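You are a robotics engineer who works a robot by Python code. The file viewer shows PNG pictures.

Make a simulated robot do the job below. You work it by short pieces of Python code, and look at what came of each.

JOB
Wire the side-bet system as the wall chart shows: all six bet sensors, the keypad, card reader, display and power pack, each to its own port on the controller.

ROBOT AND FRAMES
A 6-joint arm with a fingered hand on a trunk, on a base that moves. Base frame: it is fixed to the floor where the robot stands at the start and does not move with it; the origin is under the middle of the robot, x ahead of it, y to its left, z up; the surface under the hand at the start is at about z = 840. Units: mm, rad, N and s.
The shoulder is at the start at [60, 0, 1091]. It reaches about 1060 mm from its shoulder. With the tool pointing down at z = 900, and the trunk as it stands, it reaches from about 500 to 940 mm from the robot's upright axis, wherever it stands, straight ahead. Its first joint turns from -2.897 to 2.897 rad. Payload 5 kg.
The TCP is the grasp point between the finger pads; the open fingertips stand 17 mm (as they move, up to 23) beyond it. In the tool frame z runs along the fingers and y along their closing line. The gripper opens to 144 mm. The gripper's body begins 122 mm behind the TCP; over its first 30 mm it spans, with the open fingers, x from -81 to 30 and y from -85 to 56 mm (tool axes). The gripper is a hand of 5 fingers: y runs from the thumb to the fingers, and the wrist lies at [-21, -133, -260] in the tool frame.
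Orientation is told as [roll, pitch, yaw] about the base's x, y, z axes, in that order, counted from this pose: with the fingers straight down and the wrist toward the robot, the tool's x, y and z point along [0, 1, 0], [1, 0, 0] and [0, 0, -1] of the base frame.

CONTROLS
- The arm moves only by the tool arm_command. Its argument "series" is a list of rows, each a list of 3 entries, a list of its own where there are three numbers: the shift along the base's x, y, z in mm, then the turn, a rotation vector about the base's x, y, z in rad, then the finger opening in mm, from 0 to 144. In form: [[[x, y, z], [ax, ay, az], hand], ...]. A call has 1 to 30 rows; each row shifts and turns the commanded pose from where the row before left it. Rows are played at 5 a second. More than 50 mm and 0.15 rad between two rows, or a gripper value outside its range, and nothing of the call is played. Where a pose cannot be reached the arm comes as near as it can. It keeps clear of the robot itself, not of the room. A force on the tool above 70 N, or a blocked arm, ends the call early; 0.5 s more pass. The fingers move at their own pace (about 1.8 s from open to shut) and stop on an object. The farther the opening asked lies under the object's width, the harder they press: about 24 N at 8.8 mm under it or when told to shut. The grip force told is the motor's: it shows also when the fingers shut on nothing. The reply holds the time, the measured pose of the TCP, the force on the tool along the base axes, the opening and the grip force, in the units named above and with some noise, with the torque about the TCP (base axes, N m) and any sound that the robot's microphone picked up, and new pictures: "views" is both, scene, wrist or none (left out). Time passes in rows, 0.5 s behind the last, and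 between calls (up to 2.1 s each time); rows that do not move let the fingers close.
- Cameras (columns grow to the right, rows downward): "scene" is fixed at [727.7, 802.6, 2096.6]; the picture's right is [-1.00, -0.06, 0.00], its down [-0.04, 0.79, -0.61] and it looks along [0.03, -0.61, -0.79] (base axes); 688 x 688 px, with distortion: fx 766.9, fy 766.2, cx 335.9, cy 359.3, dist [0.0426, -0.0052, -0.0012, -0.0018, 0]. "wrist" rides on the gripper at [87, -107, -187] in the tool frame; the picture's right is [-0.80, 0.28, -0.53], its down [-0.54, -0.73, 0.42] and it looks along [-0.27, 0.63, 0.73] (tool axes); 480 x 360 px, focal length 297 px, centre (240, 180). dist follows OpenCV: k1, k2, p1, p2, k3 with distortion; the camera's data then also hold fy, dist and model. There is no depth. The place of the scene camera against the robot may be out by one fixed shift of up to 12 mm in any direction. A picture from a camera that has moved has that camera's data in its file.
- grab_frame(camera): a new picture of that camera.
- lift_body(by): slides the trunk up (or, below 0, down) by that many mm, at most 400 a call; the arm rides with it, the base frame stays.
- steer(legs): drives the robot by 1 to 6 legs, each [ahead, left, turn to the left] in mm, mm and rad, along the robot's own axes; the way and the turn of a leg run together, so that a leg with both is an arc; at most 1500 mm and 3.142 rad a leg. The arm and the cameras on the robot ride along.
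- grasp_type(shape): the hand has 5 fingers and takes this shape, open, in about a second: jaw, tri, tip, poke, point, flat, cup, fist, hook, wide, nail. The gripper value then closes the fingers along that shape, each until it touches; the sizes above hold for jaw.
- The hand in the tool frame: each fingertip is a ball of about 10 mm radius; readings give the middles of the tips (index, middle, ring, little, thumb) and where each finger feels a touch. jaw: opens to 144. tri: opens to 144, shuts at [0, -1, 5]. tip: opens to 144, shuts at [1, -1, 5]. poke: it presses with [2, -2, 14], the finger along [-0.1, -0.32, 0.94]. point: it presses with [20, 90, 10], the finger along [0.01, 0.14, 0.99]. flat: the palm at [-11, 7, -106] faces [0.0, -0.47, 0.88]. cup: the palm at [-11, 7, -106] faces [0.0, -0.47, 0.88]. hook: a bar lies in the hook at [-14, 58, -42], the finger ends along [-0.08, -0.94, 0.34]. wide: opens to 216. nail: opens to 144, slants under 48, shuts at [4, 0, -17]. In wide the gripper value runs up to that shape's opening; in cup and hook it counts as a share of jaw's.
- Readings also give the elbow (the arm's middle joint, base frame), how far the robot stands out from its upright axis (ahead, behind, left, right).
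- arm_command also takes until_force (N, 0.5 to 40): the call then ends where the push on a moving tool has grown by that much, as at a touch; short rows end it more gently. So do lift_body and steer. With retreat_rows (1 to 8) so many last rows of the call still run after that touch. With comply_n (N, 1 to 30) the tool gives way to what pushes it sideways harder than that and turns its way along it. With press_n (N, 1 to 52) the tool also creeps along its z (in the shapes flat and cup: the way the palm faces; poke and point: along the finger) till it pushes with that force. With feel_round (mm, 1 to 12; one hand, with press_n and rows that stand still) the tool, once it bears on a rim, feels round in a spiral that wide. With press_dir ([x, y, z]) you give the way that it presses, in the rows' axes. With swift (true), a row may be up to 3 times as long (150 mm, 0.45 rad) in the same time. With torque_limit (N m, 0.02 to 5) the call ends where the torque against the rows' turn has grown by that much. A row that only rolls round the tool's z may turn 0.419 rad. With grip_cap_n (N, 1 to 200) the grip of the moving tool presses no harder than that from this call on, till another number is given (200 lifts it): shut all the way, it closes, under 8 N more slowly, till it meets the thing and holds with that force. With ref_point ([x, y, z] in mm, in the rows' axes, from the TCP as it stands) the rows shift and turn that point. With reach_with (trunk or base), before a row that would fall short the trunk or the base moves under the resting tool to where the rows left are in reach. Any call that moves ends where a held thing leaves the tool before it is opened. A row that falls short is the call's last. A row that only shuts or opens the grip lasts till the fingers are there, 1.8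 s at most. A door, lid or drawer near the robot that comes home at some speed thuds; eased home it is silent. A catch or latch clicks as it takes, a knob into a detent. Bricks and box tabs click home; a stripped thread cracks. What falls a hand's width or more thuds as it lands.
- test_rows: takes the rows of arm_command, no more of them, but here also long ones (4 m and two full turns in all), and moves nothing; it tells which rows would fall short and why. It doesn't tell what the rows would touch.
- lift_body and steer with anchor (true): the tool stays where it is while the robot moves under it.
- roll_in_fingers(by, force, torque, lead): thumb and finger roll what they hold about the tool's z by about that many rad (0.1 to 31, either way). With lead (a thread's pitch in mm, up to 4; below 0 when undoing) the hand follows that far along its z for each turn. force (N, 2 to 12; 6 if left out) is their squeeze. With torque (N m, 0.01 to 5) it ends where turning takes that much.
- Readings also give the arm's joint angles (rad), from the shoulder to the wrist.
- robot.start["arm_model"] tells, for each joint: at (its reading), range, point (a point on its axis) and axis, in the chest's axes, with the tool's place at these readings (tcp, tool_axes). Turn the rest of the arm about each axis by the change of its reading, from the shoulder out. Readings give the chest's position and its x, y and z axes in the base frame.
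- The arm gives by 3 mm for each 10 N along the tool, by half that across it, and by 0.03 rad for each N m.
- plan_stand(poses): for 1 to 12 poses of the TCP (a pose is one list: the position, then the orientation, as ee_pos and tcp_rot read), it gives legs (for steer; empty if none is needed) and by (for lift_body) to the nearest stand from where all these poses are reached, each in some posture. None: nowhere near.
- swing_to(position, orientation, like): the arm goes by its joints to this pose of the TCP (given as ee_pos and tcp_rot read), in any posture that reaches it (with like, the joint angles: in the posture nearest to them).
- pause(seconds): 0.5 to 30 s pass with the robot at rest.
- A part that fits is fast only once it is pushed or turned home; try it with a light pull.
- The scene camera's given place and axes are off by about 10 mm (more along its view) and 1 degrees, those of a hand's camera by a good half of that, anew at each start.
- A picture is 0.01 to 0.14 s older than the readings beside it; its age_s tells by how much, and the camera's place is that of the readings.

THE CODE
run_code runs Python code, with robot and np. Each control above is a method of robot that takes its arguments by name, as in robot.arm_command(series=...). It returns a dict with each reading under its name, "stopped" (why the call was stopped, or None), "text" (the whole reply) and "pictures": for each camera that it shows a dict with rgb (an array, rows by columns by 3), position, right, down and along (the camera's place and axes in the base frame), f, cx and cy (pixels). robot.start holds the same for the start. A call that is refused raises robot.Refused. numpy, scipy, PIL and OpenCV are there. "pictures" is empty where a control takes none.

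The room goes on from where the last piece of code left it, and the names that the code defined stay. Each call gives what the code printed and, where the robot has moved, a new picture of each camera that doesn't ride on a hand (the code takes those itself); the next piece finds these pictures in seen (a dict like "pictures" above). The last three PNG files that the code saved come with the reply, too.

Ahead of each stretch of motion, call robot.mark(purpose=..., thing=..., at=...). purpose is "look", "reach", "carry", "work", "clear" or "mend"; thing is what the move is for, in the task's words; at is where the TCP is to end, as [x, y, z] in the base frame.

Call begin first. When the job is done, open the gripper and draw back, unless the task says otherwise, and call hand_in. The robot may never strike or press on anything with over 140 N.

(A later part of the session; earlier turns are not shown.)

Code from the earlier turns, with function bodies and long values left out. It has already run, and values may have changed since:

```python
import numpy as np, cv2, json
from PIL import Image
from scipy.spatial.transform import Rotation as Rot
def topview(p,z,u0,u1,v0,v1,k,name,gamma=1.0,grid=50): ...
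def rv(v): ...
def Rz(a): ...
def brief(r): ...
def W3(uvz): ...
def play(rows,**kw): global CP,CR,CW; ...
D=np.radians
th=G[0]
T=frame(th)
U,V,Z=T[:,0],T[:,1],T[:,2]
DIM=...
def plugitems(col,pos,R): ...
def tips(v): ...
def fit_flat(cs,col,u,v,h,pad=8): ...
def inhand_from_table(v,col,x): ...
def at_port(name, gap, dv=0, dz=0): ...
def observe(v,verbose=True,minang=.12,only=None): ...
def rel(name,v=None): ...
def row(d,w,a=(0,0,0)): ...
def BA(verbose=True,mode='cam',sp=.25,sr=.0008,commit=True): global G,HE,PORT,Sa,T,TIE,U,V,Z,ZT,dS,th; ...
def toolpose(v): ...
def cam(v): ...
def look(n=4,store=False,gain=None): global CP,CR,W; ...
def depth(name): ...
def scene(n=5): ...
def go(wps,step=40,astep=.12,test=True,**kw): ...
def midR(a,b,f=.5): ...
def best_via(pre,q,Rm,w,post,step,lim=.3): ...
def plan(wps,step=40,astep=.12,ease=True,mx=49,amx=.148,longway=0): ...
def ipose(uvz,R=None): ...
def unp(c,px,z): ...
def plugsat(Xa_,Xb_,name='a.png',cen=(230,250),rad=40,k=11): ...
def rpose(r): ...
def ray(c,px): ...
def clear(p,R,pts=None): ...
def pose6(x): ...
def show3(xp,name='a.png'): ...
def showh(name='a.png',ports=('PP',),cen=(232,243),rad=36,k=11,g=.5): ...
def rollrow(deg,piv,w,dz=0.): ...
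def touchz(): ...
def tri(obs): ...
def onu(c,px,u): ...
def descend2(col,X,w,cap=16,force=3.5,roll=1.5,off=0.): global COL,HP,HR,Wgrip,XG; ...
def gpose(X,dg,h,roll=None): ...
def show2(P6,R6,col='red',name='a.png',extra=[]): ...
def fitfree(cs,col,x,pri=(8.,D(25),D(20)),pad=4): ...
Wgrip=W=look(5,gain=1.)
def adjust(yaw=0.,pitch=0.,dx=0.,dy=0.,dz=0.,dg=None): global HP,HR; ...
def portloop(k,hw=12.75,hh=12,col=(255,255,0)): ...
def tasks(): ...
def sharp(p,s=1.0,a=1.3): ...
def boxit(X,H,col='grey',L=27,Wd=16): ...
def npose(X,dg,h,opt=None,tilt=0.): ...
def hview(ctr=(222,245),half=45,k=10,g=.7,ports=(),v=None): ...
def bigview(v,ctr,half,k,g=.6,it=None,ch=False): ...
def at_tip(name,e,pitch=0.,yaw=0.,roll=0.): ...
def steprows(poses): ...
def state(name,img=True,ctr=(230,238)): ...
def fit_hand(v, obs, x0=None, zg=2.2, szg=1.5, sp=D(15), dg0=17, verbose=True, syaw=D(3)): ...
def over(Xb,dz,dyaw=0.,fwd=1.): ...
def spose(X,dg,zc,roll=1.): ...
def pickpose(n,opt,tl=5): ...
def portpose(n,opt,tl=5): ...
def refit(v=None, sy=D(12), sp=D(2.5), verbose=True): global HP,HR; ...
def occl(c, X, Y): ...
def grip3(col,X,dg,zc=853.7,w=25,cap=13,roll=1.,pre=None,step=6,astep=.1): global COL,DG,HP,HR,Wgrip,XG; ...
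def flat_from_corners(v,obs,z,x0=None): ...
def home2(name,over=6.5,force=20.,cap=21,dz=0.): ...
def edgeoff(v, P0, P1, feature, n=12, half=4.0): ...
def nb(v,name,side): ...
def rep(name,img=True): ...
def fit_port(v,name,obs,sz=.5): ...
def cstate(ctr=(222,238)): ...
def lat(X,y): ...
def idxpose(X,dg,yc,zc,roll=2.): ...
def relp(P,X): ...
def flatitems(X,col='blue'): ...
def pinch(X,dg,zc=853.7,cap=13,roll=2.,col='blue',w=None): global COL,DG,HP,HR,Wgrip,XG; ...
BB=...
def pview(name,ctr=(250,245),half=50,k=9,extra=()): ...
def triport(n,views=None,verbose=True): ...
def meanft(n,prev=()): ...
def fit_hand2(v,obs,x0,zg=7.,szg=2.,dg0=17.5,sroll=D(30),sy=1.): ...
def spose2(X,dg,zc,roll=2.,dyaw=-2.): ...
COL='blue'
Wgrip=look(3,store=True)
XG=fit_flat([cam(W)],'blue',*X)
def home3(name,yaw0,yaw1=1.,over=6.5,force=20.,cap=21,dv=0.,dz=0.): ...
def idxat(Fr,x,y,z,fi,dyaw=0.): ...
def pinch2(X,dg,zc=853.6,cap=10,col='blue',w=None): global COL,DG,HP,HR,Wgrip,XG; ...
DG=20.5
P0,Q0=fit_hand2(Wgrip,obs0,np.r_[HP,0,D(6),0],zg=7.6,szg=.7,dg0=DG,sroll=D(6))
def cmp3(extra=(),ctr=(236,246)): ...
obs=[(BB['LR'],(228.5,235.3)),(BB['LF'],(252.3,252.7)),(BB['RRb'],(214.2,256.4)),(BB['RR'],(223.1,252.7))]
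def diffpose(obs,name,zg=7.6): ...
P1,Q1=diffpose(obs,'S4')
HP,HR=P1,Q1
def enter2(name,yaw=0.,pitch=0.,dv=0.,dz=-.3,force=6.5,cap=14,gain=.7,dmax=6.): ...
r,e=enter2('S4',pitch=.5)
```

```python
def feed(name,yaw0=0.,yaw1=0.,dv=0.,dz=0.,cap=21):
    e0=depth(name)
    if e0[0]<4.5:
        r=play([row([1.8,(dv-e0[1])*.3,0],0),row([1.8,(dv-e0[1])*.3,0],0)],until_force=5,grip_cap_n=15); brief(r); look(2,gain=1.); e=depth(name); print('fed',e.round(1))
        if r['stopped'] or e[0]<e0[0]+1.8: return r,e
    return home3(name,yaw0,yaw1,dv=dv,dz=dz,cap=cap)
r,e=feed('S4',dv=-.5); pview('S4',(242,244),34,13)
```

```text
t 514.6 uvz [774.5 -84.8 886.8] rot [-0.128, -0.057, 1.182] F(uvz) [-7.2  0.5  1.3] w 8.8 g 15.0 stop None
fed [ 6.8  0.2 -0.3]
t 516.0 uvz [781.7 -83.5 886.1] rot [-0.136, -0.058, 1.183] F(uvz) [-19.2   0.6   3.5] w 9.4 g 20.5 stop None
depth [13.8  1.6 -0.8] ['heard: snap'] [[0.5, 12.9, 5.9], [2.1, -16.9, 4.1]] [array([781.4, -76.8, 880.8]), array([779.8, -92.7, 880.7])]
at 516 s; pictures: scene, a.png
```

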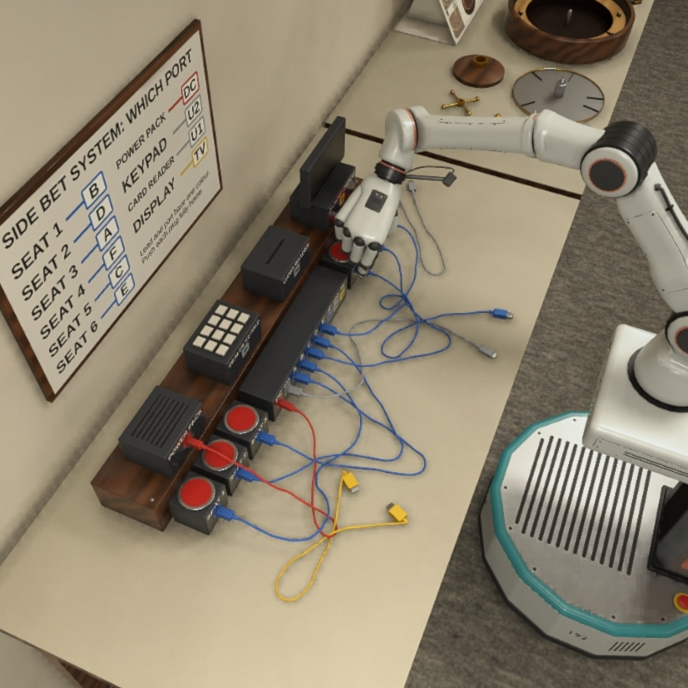

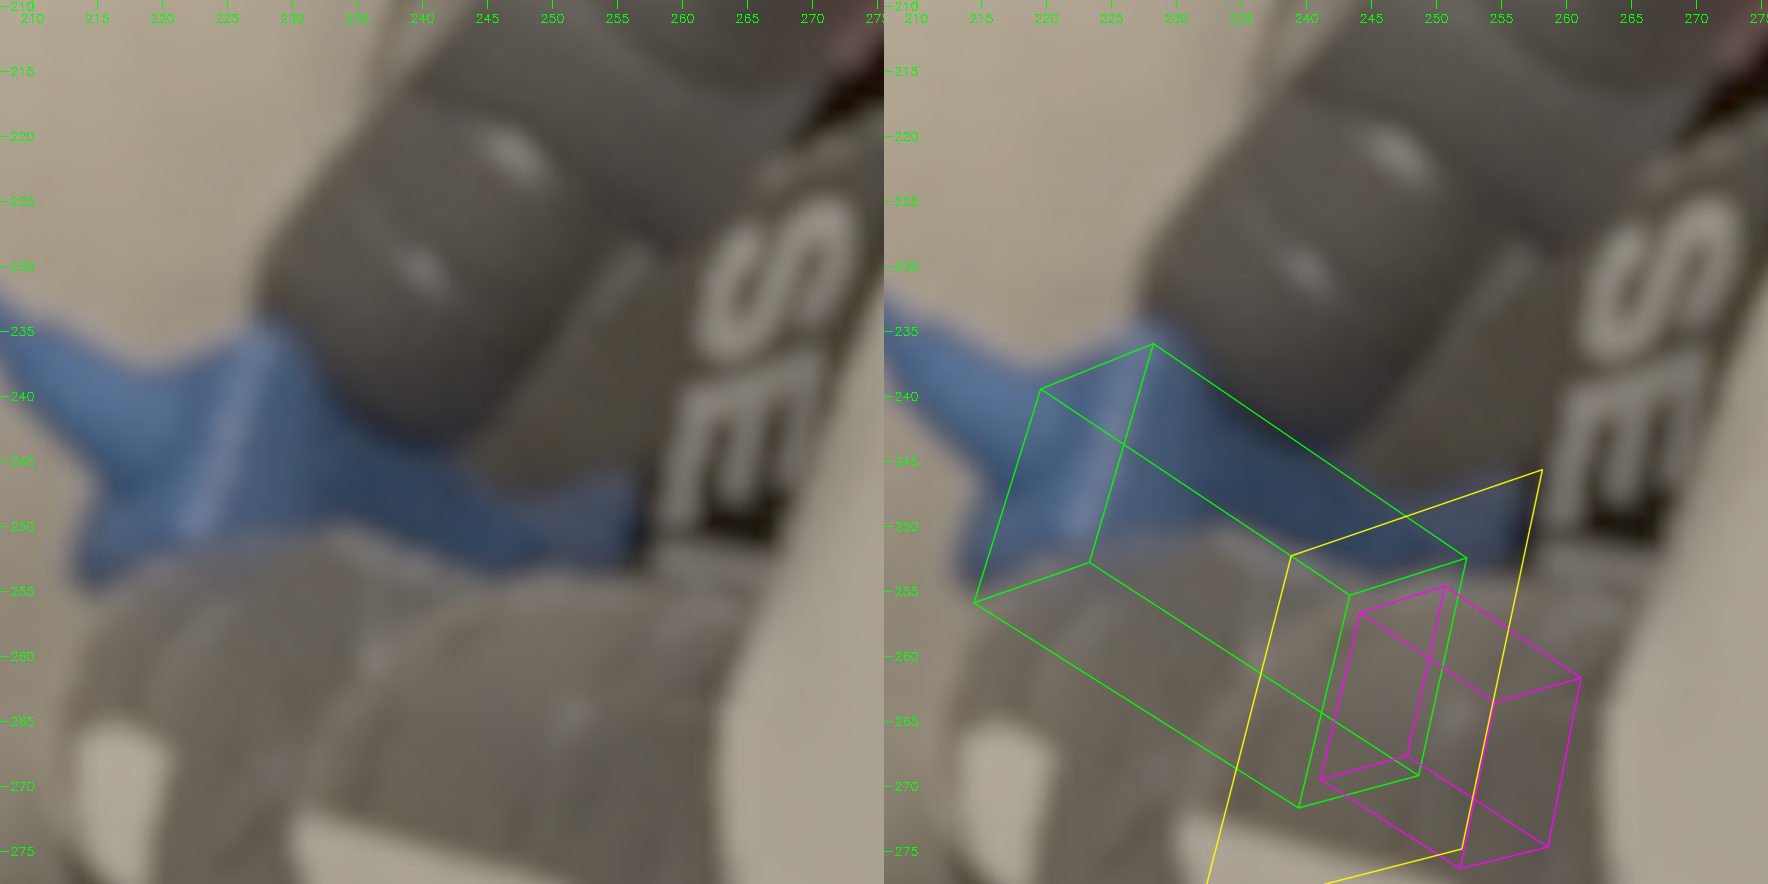

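```python
SC=scene(6); X=fit_flat([SC],'blue',464,-110,D(-160)); print(X[:2].round(1),np.degrees(X[2]).round(1))
topview(SC,846,420,820,-260,160,3.,'b.png',grid=50)
assert abs(X[0]-464)<15 and abs(X[1]+110)<15
robot.mark(purpose='clear',thing='blue plug in the seat 4 sensor',at=(CP-U*30+Z*30).tolist())
r=play([row([-4,-.5,0],0),row([0,0,0],24)],grip_cap_n=14); brief(r)
look(1,gain=1.)
pg,Rg=spose2(X,19,870)
robot.mark(purpose='reach',thing='other end of the seat 4 lead',at=spose2(X,19,853.7)[0].tolist())
wp=best_via([(CP-U*8+Z*16,CR,24),(CP-U*35+Z*32,CR,24)],W3([620,-105,925]),midR(CR,Rg),24,[(pg+Z*14+U*5,Rg,24),(pg,Rg,24)],38)
r=go(wp,step=38,astep=.135)
look(2,gain=1.); look(5,store=True); X=fit_flat([cam(W)],'blue',*X); print(X[:2].round(1),np.degrees(X[2]).round(1),relp(tips(W),X).tolist())
Image.fromarray(np.hstack([bigview(W,(225,250),50,9,g=.6),bigview(W,(225,250),50,9,g=.6,it=flatitems(X))])).save('a.png')
```

```text
[ 471. -116.] -169.6
t 517.7 uvz [783.9 -85.1 885.6] rot [-0.144, -0.058, 1.185] F(uvz) [-0.6 -0.1  0.3] w 23.6 g 0.0 stop None
via (30, 25, 6) jump 0.3 end q [-0.38 -0.02  0.    2.26 -1.11  1.5   1.66]
t 524.9 uvz [ 490.7 -114.4  875.8] rot [-0.109, -0.034, -1.78] F(uvz) [0.3 0.4 0.1] w 23.5 g 0.1 stop None
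[ 468.4 -117.9] -166.2 [[-20.6, 23.9, 871.4], [-24.5, -22.7, 870.6]]
at 525 s; pictures: scene, b.png, a.png
```

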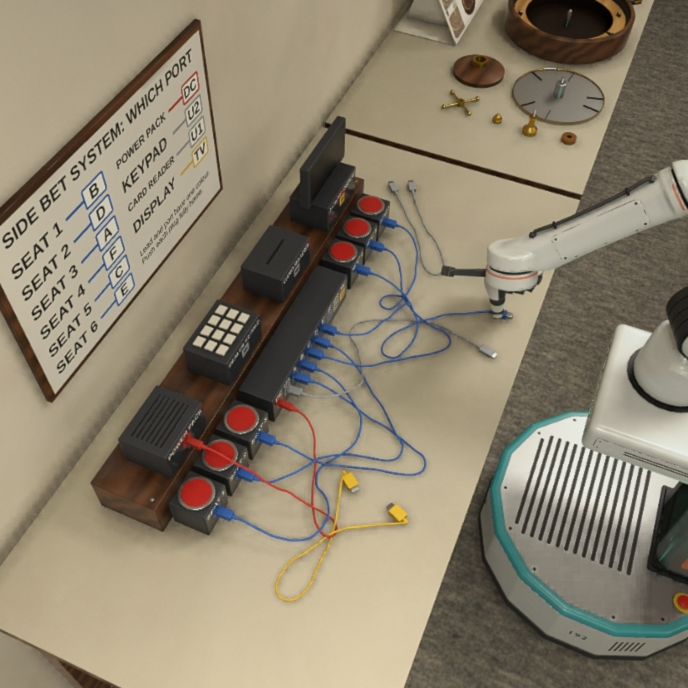

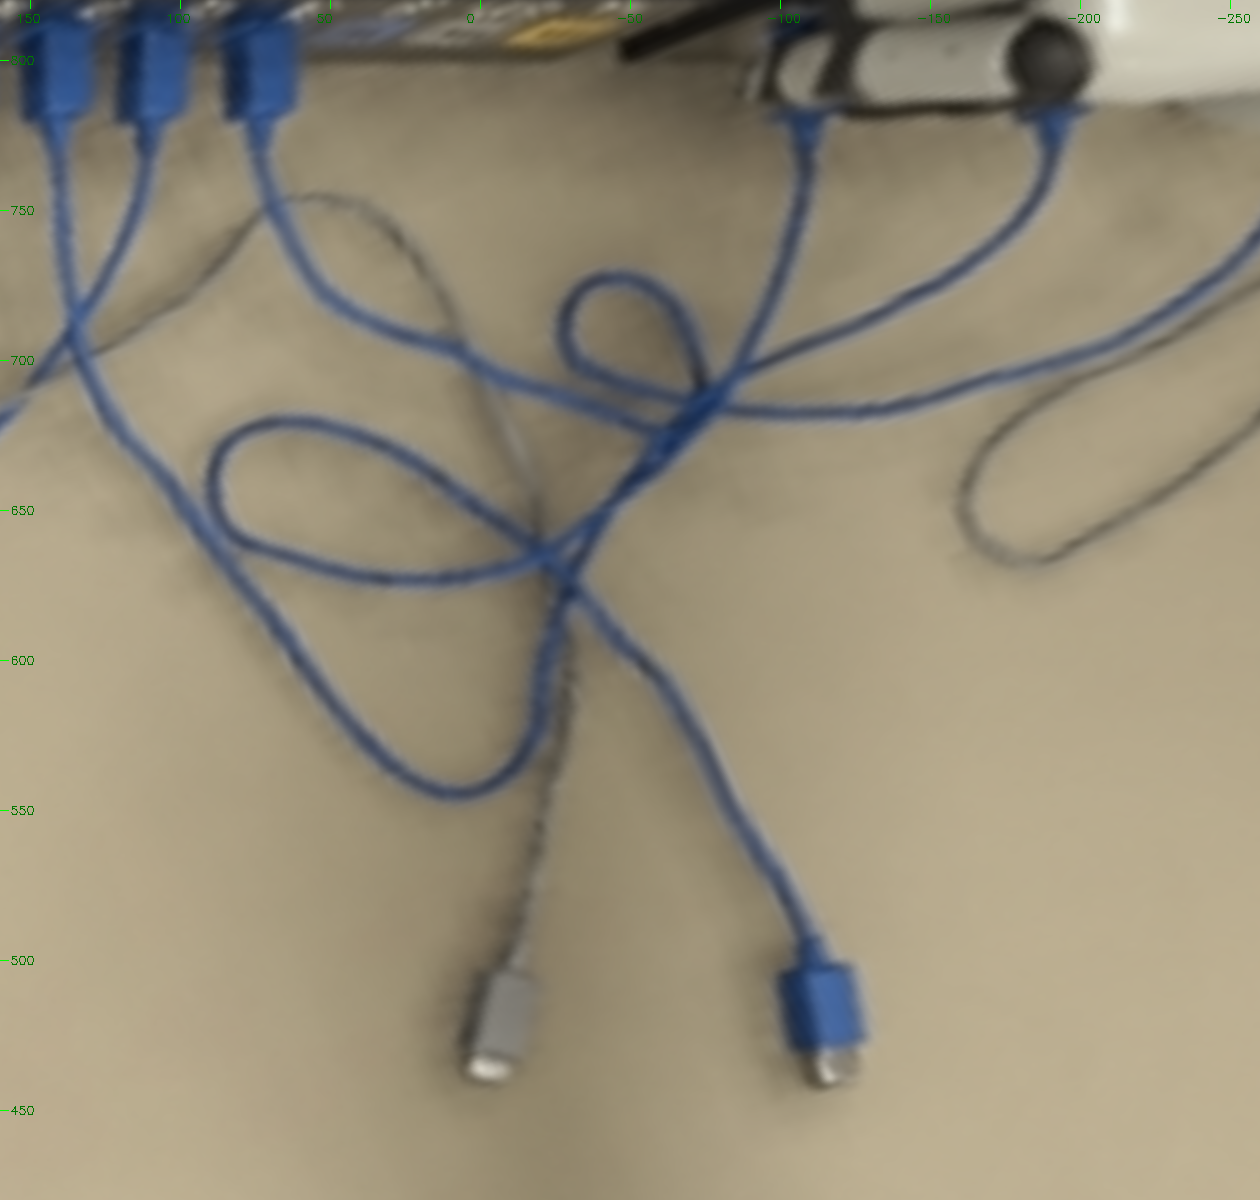

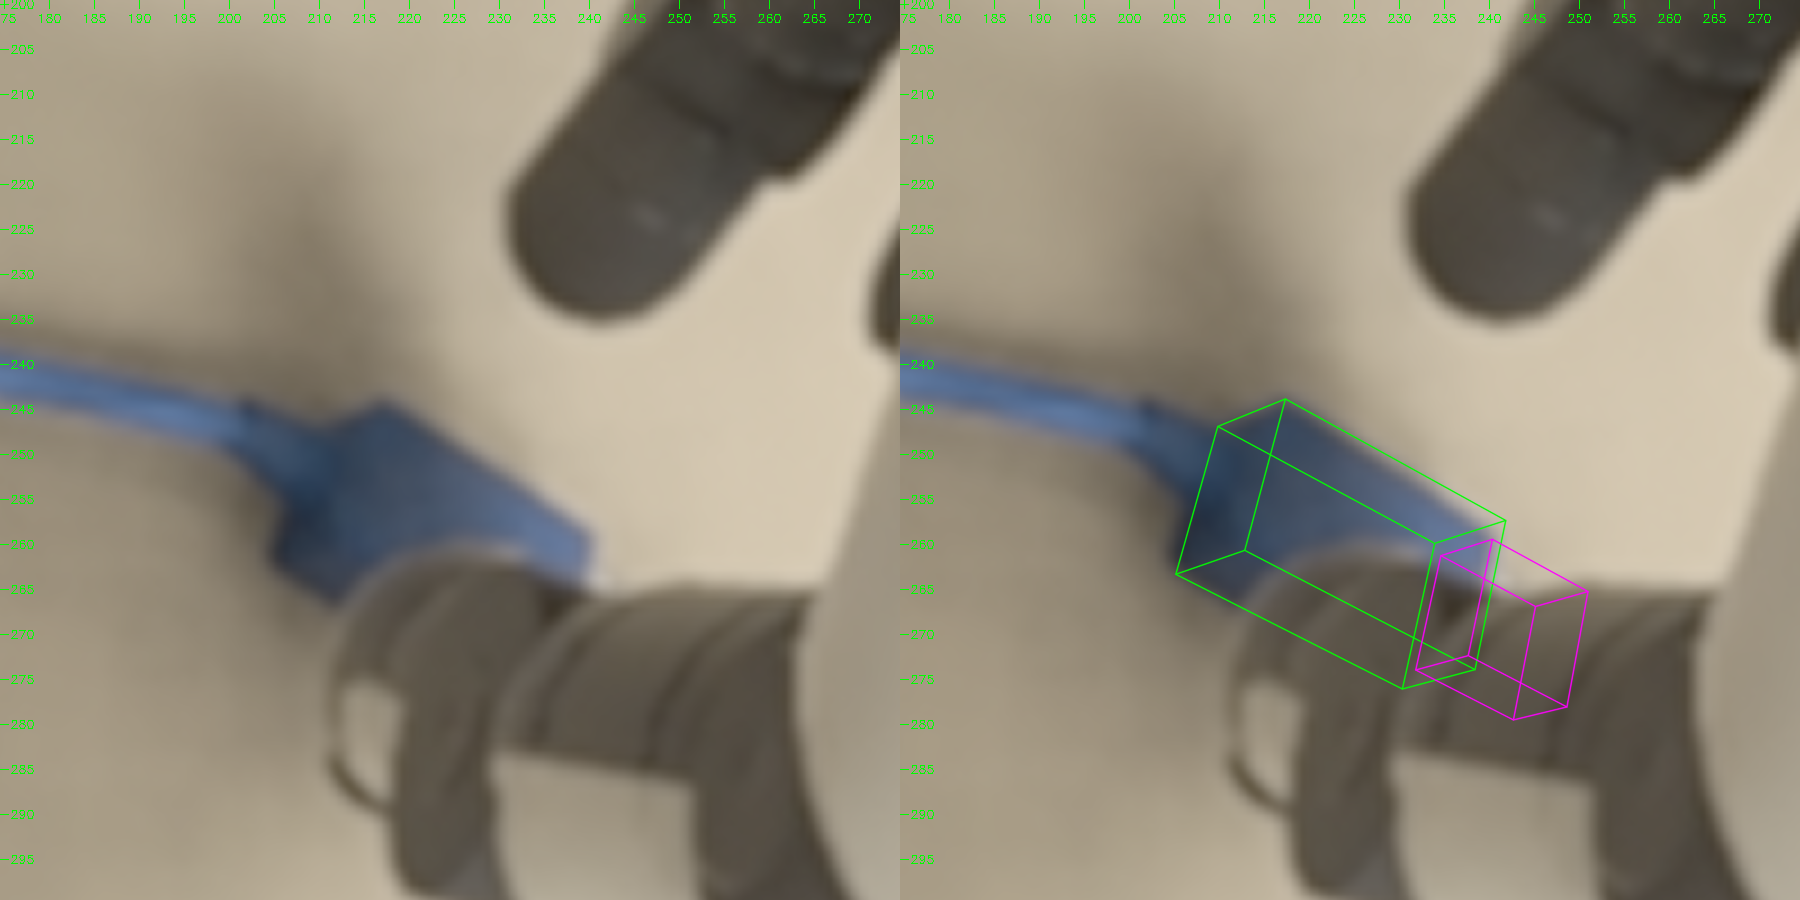

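```python
X,res=flat_from_corners(W,[(BB['LR'],(217.1,243.7)),(BB['LF'],(240.9,258.6)),(BB['RRb'],(204.3,262.2))],846.5,X); print(X[:2].round(1),np.degrees(X[2]).round(1),res.round(1))
pg,Rg=spose2(X,19,856.8)
rows,_=plan([(pg,Rg,24)],7,.1,ease=False); r=play(rows); brief(r)
look(2,gain=1.); X1=fit_flat([cam(W)],'blue',*X); print(X1[:2].round(1),np.degrees(X1[2]).round(1),relp(tips(W),X).tolist()); X=np.r_[X1[:2],(X[2]*2+X1[2])/3]
r=pinch2(X,19,zc=854.,cap=11)
```

```text
[ 468.9 -116.6] -169.3 [-0.2 -0.1  0.2  0.1 -0.   0. ]
t 525.7 uvz [ 488.4 -112.9  859.7] rot [-0.108, -0.037, -1.768] F(uvz) [ 0.1 -0.2  0.6] w 23.5 g 0.0 stop None
[ 469.1 -116.8] -167.5 [[-19.4, 22.8, 854.8], [-20.2, -23.9, 853.9]]
shift [-0.3 -0.7 -1.2] [ 0.1 -0.2  0.5]
t 526.8 uvz [ 488.6 -114.   860.2] rot [-0.099, -0.033, -1.763] F(uvz) [-0.3  0.1  1.3] w 12.1 g 11.2 stop None
before [ 469.1 -116.8] -168.7 after [ 470.2 -119. ] -166.9 HP [-17.5   1.6  15.4] yaw in hand 3.7
[[-18.0, 16.1, 854.6], [-19.8, -17.9, 855.8]] [array([ 490.2, -120.9,  854.1]), array([ 487.1, -106.1,  853.9])] [[0.7, 16.8, 5.9], [0.0, -17.2, 3.6]]
at 527 s; pictures: scene, a.png
```

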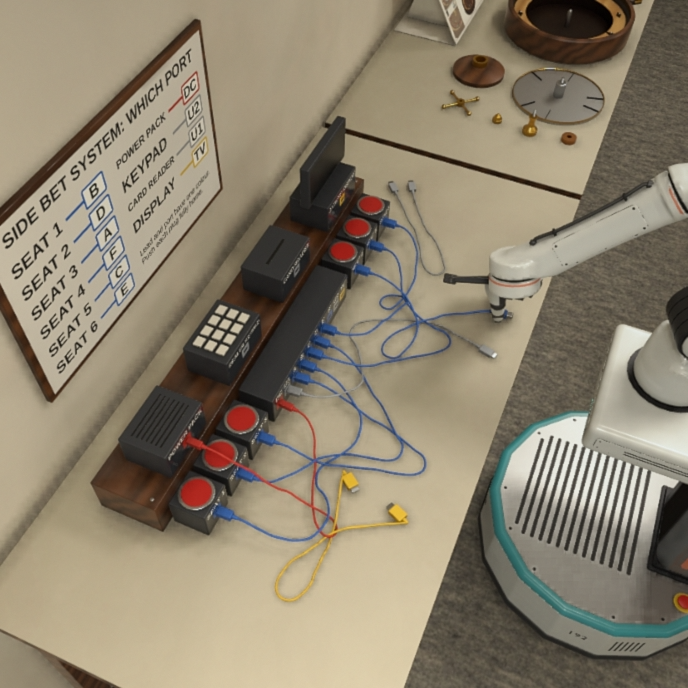

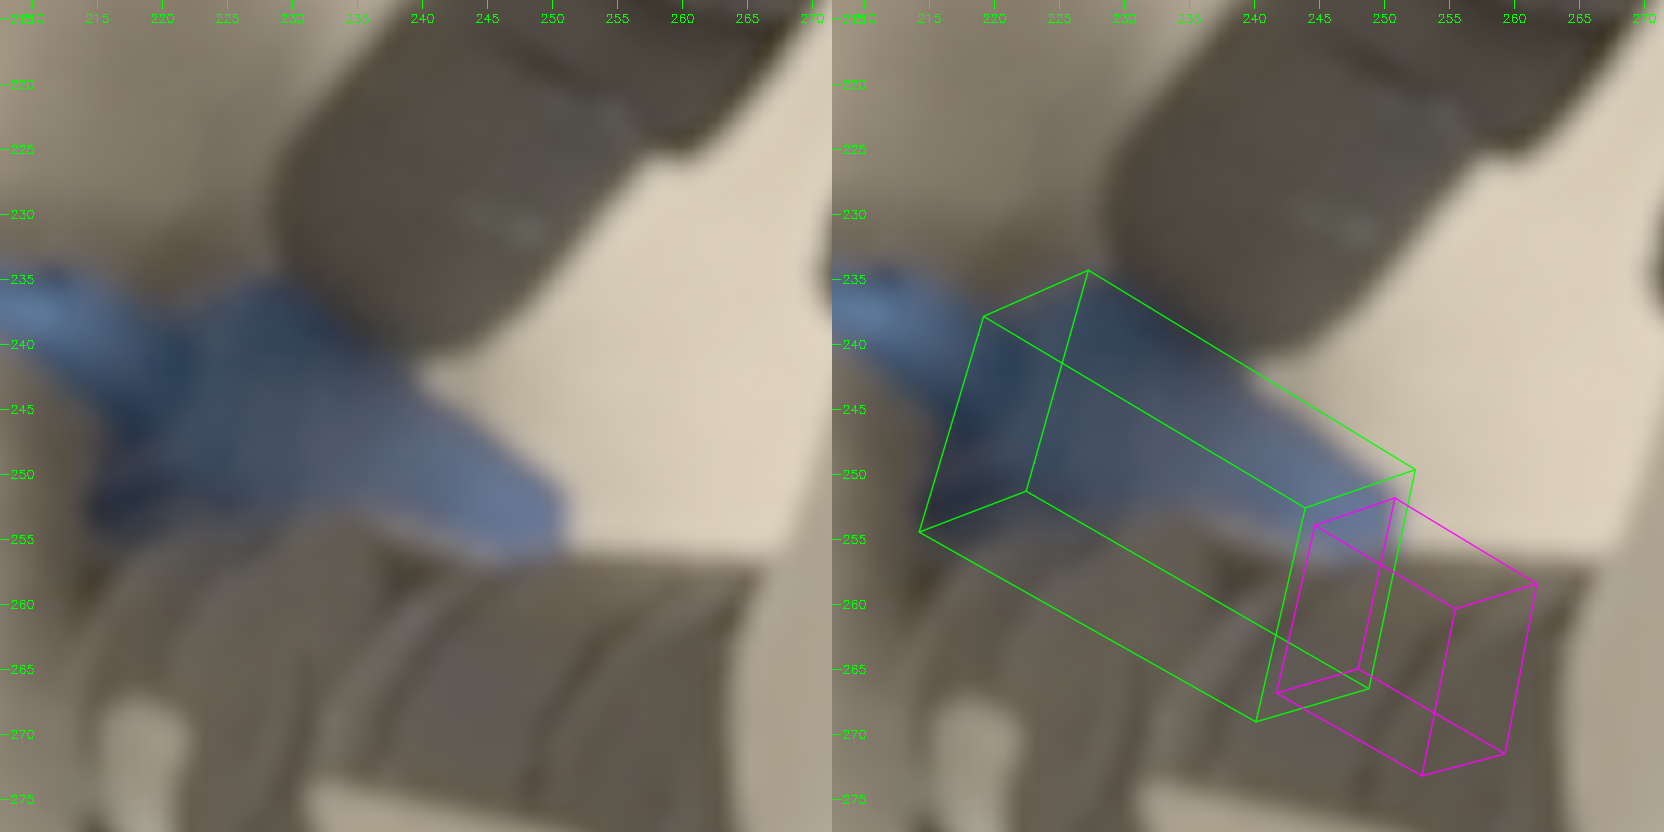

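```python
r=play([row([0,0,-2.],0)],grip_cap_n=2.5); brief(r)
r=play([row([0,0,0],0)],grip_cap_n=11); brief(r)
look(1,gain=1.); Wgrip=look(4,store=True); print(relp(tips(W),XG).tolist(),touchz(),W['read']['fingertips'][0::4])
Image.fromarray(np.hstack([bigview(W,(235,246),24,18,g=.5),bigview(W,(235,246),24,18,ch=True)])).save('a.png')
```

```text
t 527.5 uvz [ 487.3 -115.   858.9] rot [-0.099, -0.033, -1.761] F(uvz) [-0.9 -0.1  5.2] w 13.4 g 3.4 stop None
t 528.2 uvz [ 487.2 -115.   858.6] rot [-0.099, -0.033, -1.761] F(uvz) [ 0.4 -0.9  4. ] w 13.8 g 11.0 stop None
[[-17.5, 15.3, 853.2], [-18.9, -16.9, 853.6]] [array([ 490.3, -124.1,  853.5]), array([ 486.7, -106.5,  853.1])] [[1.0, 15.7, 5.5], [0.2, -16.5, 4.2]]
at 528 s; pictures: scene, a.png
```

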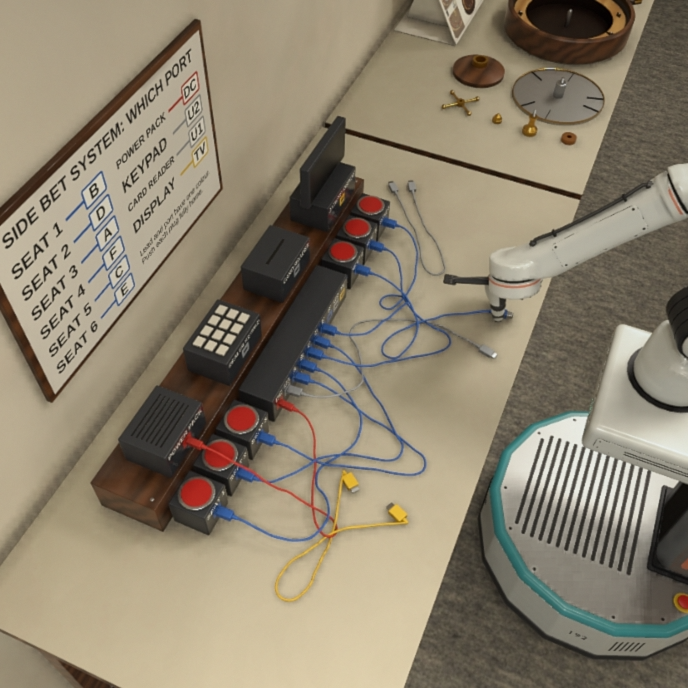

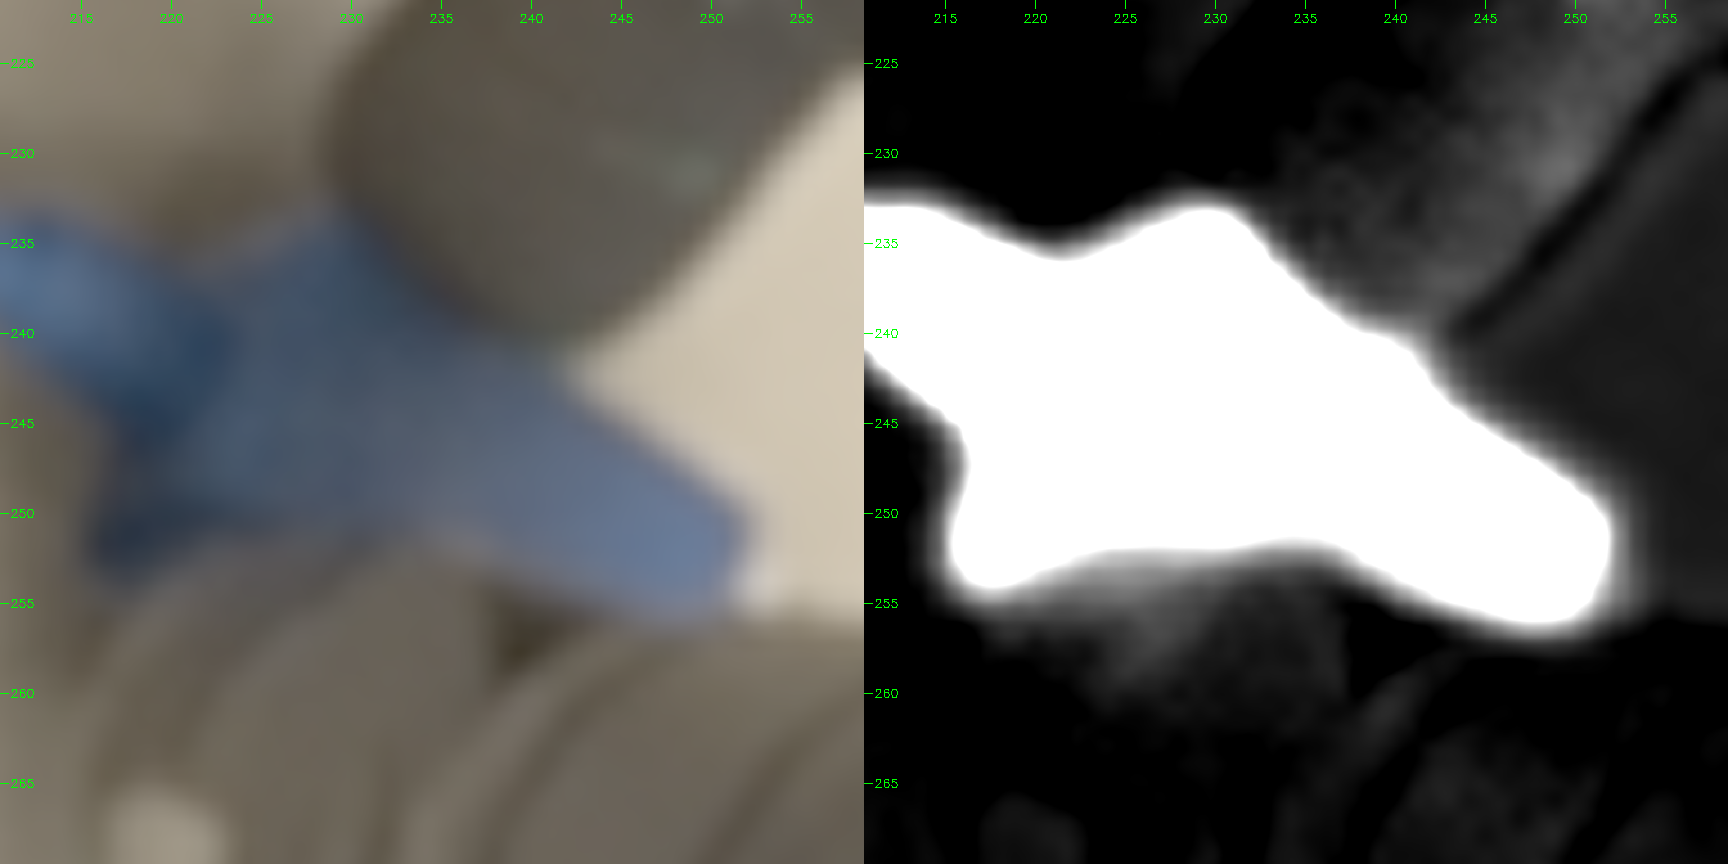

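```python
obs0=[(BB['LR'],(229.1,232.6)),(BB['LF'],(252.9,249.3)),(BB['RRb'],(214.6,253.)),(BB['RR'],(222.9,249.7))]
x,res=flat_from_corners(W,obs0,846.5,XG); HP,HR=inhand_from_table(W,'blue',x); print(HP.round(1),np.degrees(HR[1,0]).round(1),res.round(1)); DG=18.5
P0,Q0=fit_hand2(Wgrip,obs0,np.r_[HP,0,D(6),0],zg=6.9,szg=.7,dg0=DG,sroll=D(6))
pe,Re=at_tip('F',[-7,-2.5,.5],yaw=3.5)
robot.mark(purpose='carry',thing='seat 4 lead to port F',at=at_port('F',-12)[0].tolist())
wp=best_via([(CP+Z*24+U*4,CR,0)],W3([610,-60,915]),midR(CR,Re),0,[(pe-U*28-V*16+Z*12,Re,0),(pe,Re,0)],38)
r=go(wp,step=38,astep=.14,grip_cap_n=11)
look(1,gain=1.); look(4,store=True); observe(W); e=rel('F',W); print(W['read']['fingertips'][0::4],(tips(W)@T).round(1).tolist())
def cmp4(extra=(),ctr=(235,246)):
    p,R=toolpose(W); it=plugitems(COL,p+R@HP,R@HR)+list(extra)
    Image.fromarray(np.vstack([np.hstack([bigview(Wgrip,ctr,24,18,g=.5),bigview(W,ctr,24,18,g=.5)]),np.hstack([bigview(W,ctr,24,18,g=.5,it=it),bigview(W,ctr,24,18,ch=True)])])).save('a.png')
cmp4()
```

```text
[-17.1   1.4  13.6] 2.0 [-0.9  0.5  0.3  0.2  0.4 -0.4  0.2 -0.3]
HP [-16.8   1.6  13.9] yaw,pitch,roll [ 2.5  7.2 -0.2] +- [1.  1.6 2.2] [0.4 0.5 0.8] res [-1.4  1.1  0.2  0.2  0.6 -1.2  0.6  0.   0.1 -0.2  0.4  0.2 -0. ]
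via (20, 10, 6) jump 0.3 end q [-0.04  0.64  0.    1.31  0.34  1.41 -2.27]
t 535.5 uvz [763.8  57.2 883. ] rot [-0.102, -0.032, 1.241] F(uvz) [-0.3  0.5 -0.3] w 13.3 g 11.0 stop None
b2 [ 0.3 -0.4 26.4] 0.07 | b1 [ 0.1 -0.6 24.6] 0.07
tip-port uvz [-5.43 -2.36 -2.21] roll,pitch,yaw [-0.03 -0.1   3.43]
[[1.0, 15.7, 5.5], [0.2, -16.5, 4.2]] [[762.6, 72.1, 878.0], [764.1, 39.9, 878.4]]
at 536 s; pictures: scene, a.png
```

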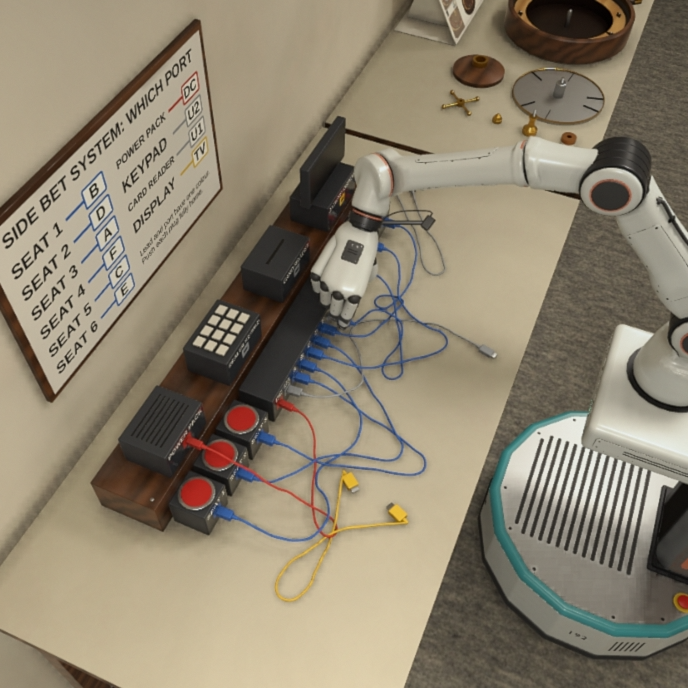

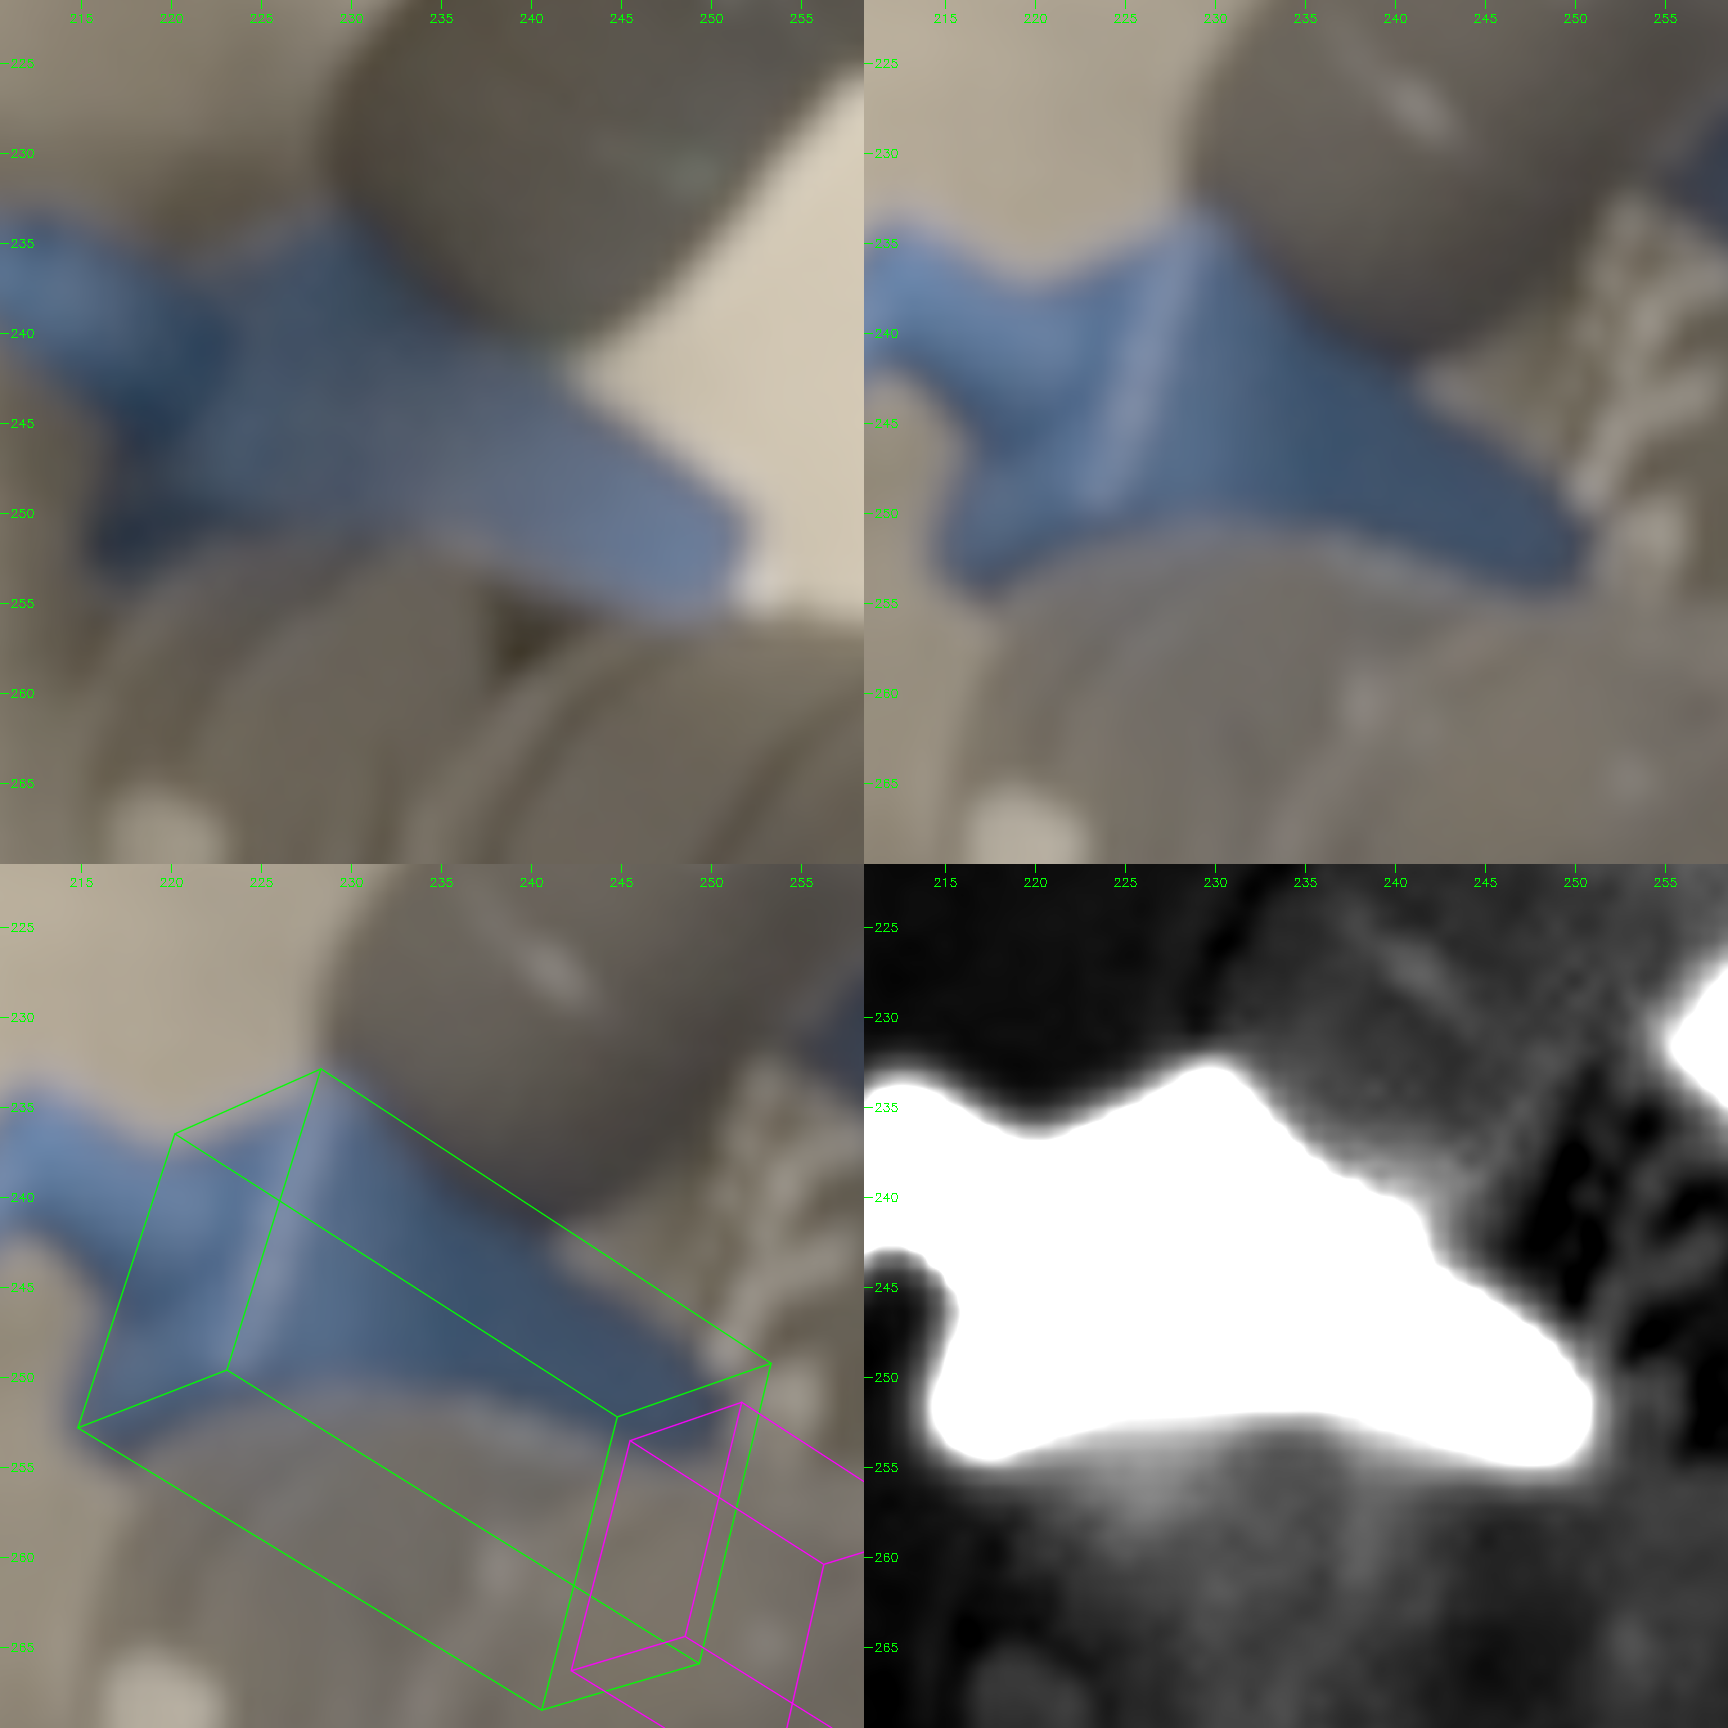

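```python
obs=[(BB['LR'],(229.,232.4)),(BB['LF'],(251.7,250.)),(BB['RRb'],(213.7,253.2)),(BB['RR'],(222.6,249.7))]
HP,HR=diffpose(obs,'F',zg=6.9)
robot.mark(purpose='work',thing='push the seat 4 plug into port F',at=at_port('F',-12)[0].tolist())
r=play(steprows([at_tip('F',[-3.2,-.3,-.6],yaw=3.5,pitch=.7)]),grip_cap_n=11); brief(r)
look(1,gain=1.); e=rel('F',W)
r,e=enter2('F',yaw=3.5,pitch=.7,dmax=7.); pview('F',(242,240),36,12,extra=plugitems('blue',PORT['E'],Rz(th))[:1])
```

```text
HP [-16.2   0.9  14.7] yaw,pitch,roll [ 1.9  9.3 -1.1] +- [1.  1.5 2.2] [0.4 0.5 0.8] res [-1.7  1.7  0.3  0.1  0.9 -1.8  0.6 -0.  -0.3 -0.1  0.6  0.6 -0.2]
abs  [-6.2 -2.9 -4.1] [0.4 3.5 3.4]
diff [-6.  -3.1 -3.5] [-1.   2.   2.9]
t 536.0 uvz [765.5  57.2 885.6] rot [-0.138, -0.038, 1.251] F(uvz) [-0.6 -0.3 -0.5] w 13.3 g 10.6 stop None
tip-port uvz [-4.02 -2.01 -0.37] roll,pitch,yaw [-0.    0.69  3.64]
t 537.4 uvz [774.1  61.3 887.6] rot [-0.131, -0.038, 1.25] F(uvz) [-5.1 -1.4  1.4] w 13.7 g 13.8 stop None
tip-port uvz [4.77 2.44 2.14] roll,pitch,yaw [0.15 0.97 3.62]
[[2.5, 14.6, 4.8], [1.8, -15.7, 4.7]] [[771.5, 76.1, 883.6], [773.2, 45.8, 882.6]] [array([772.2,  71.4, 883.2]), array([772.4,  53.6, 881.4])] [-0.01  0.08  0.04]
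at 537 s; pictures: scene, a.png
```

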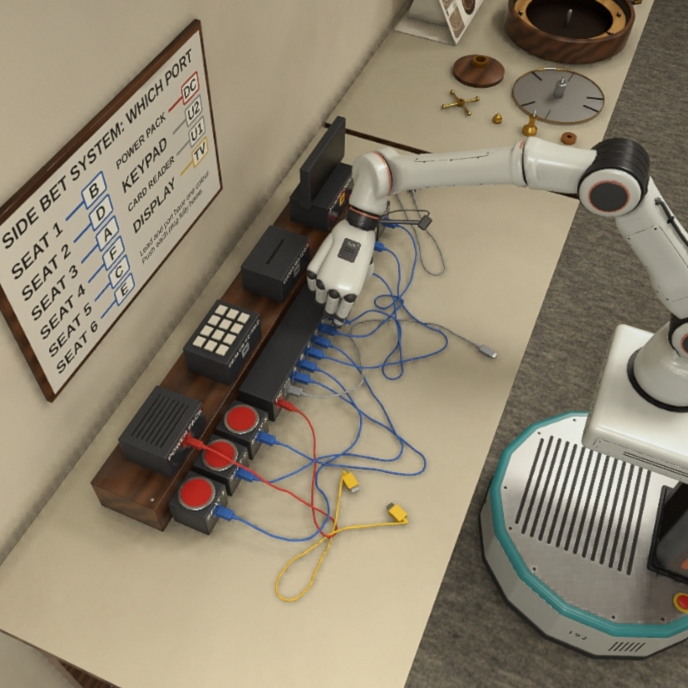

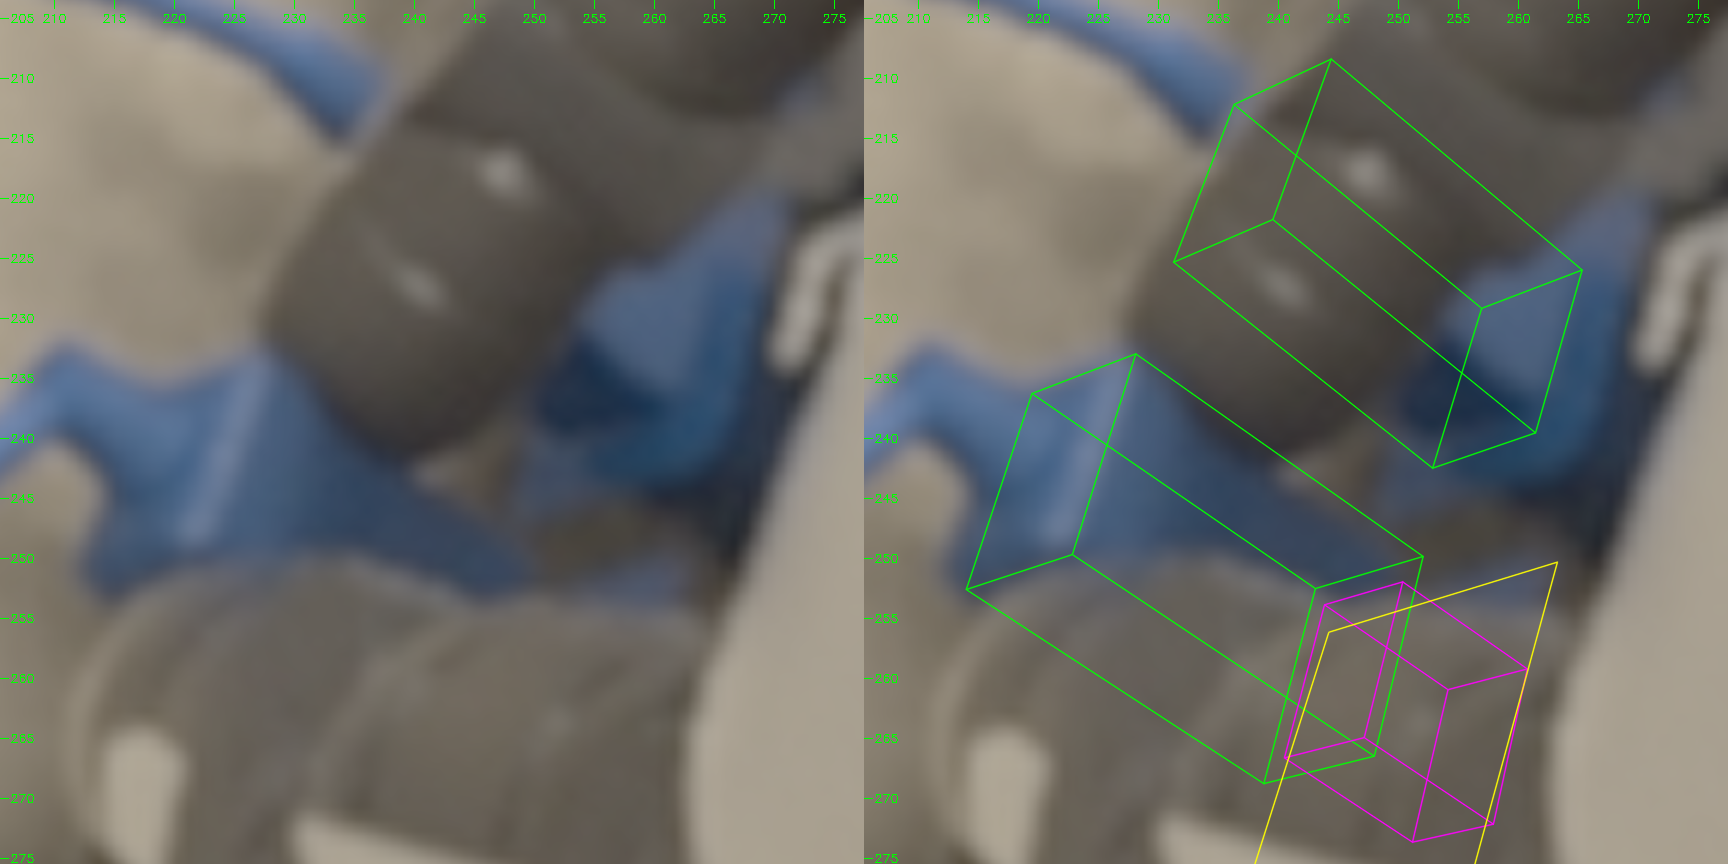

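```python
e0=depth('F')
r=play([row([1.2,-1,-1.1],0),row([1.8,-.7,-.6],0)],until_force=5,grip_cap_n=15); brief(r); look(2,gain=1.); e=depth('F'); print('fed',e.round(1))
if not r['stopped'] and e[0]>e0[0]+1.5:
    r,e=home3('F',3.6,1.8,dv=.5,dz=.3)
pview('F',(242,240),36,12,extra=plugitems('blue',PORT['E'],Rz(th))[:1])
```

```text
t 538.2 uvz [777.3  60.7 886.2] rot [-0.13, -0.04, 1.251] F(uvz) [-7.6  1.5  2.8] w 13.7 g 15.2 stop None
fed [ 7.3  0.7 -0.2]
t 539.5 uvz [784.5  60.2 886.8] rot [-0.145, -0.038, 1.218] F(uvz) [-15.6   1.    5.5] w 13.1 g 21.4 stop None
depth [15.1 -0.3  1.9] ['heard: snap'] [[3.2, 15.3, 5.0], [3.3, -16.0, 4.0]] [array([781.6,  69.9, 882.5]), array([781.9,  51.7, 882.6])]
at 540 s; pictures: scene, a.png
```

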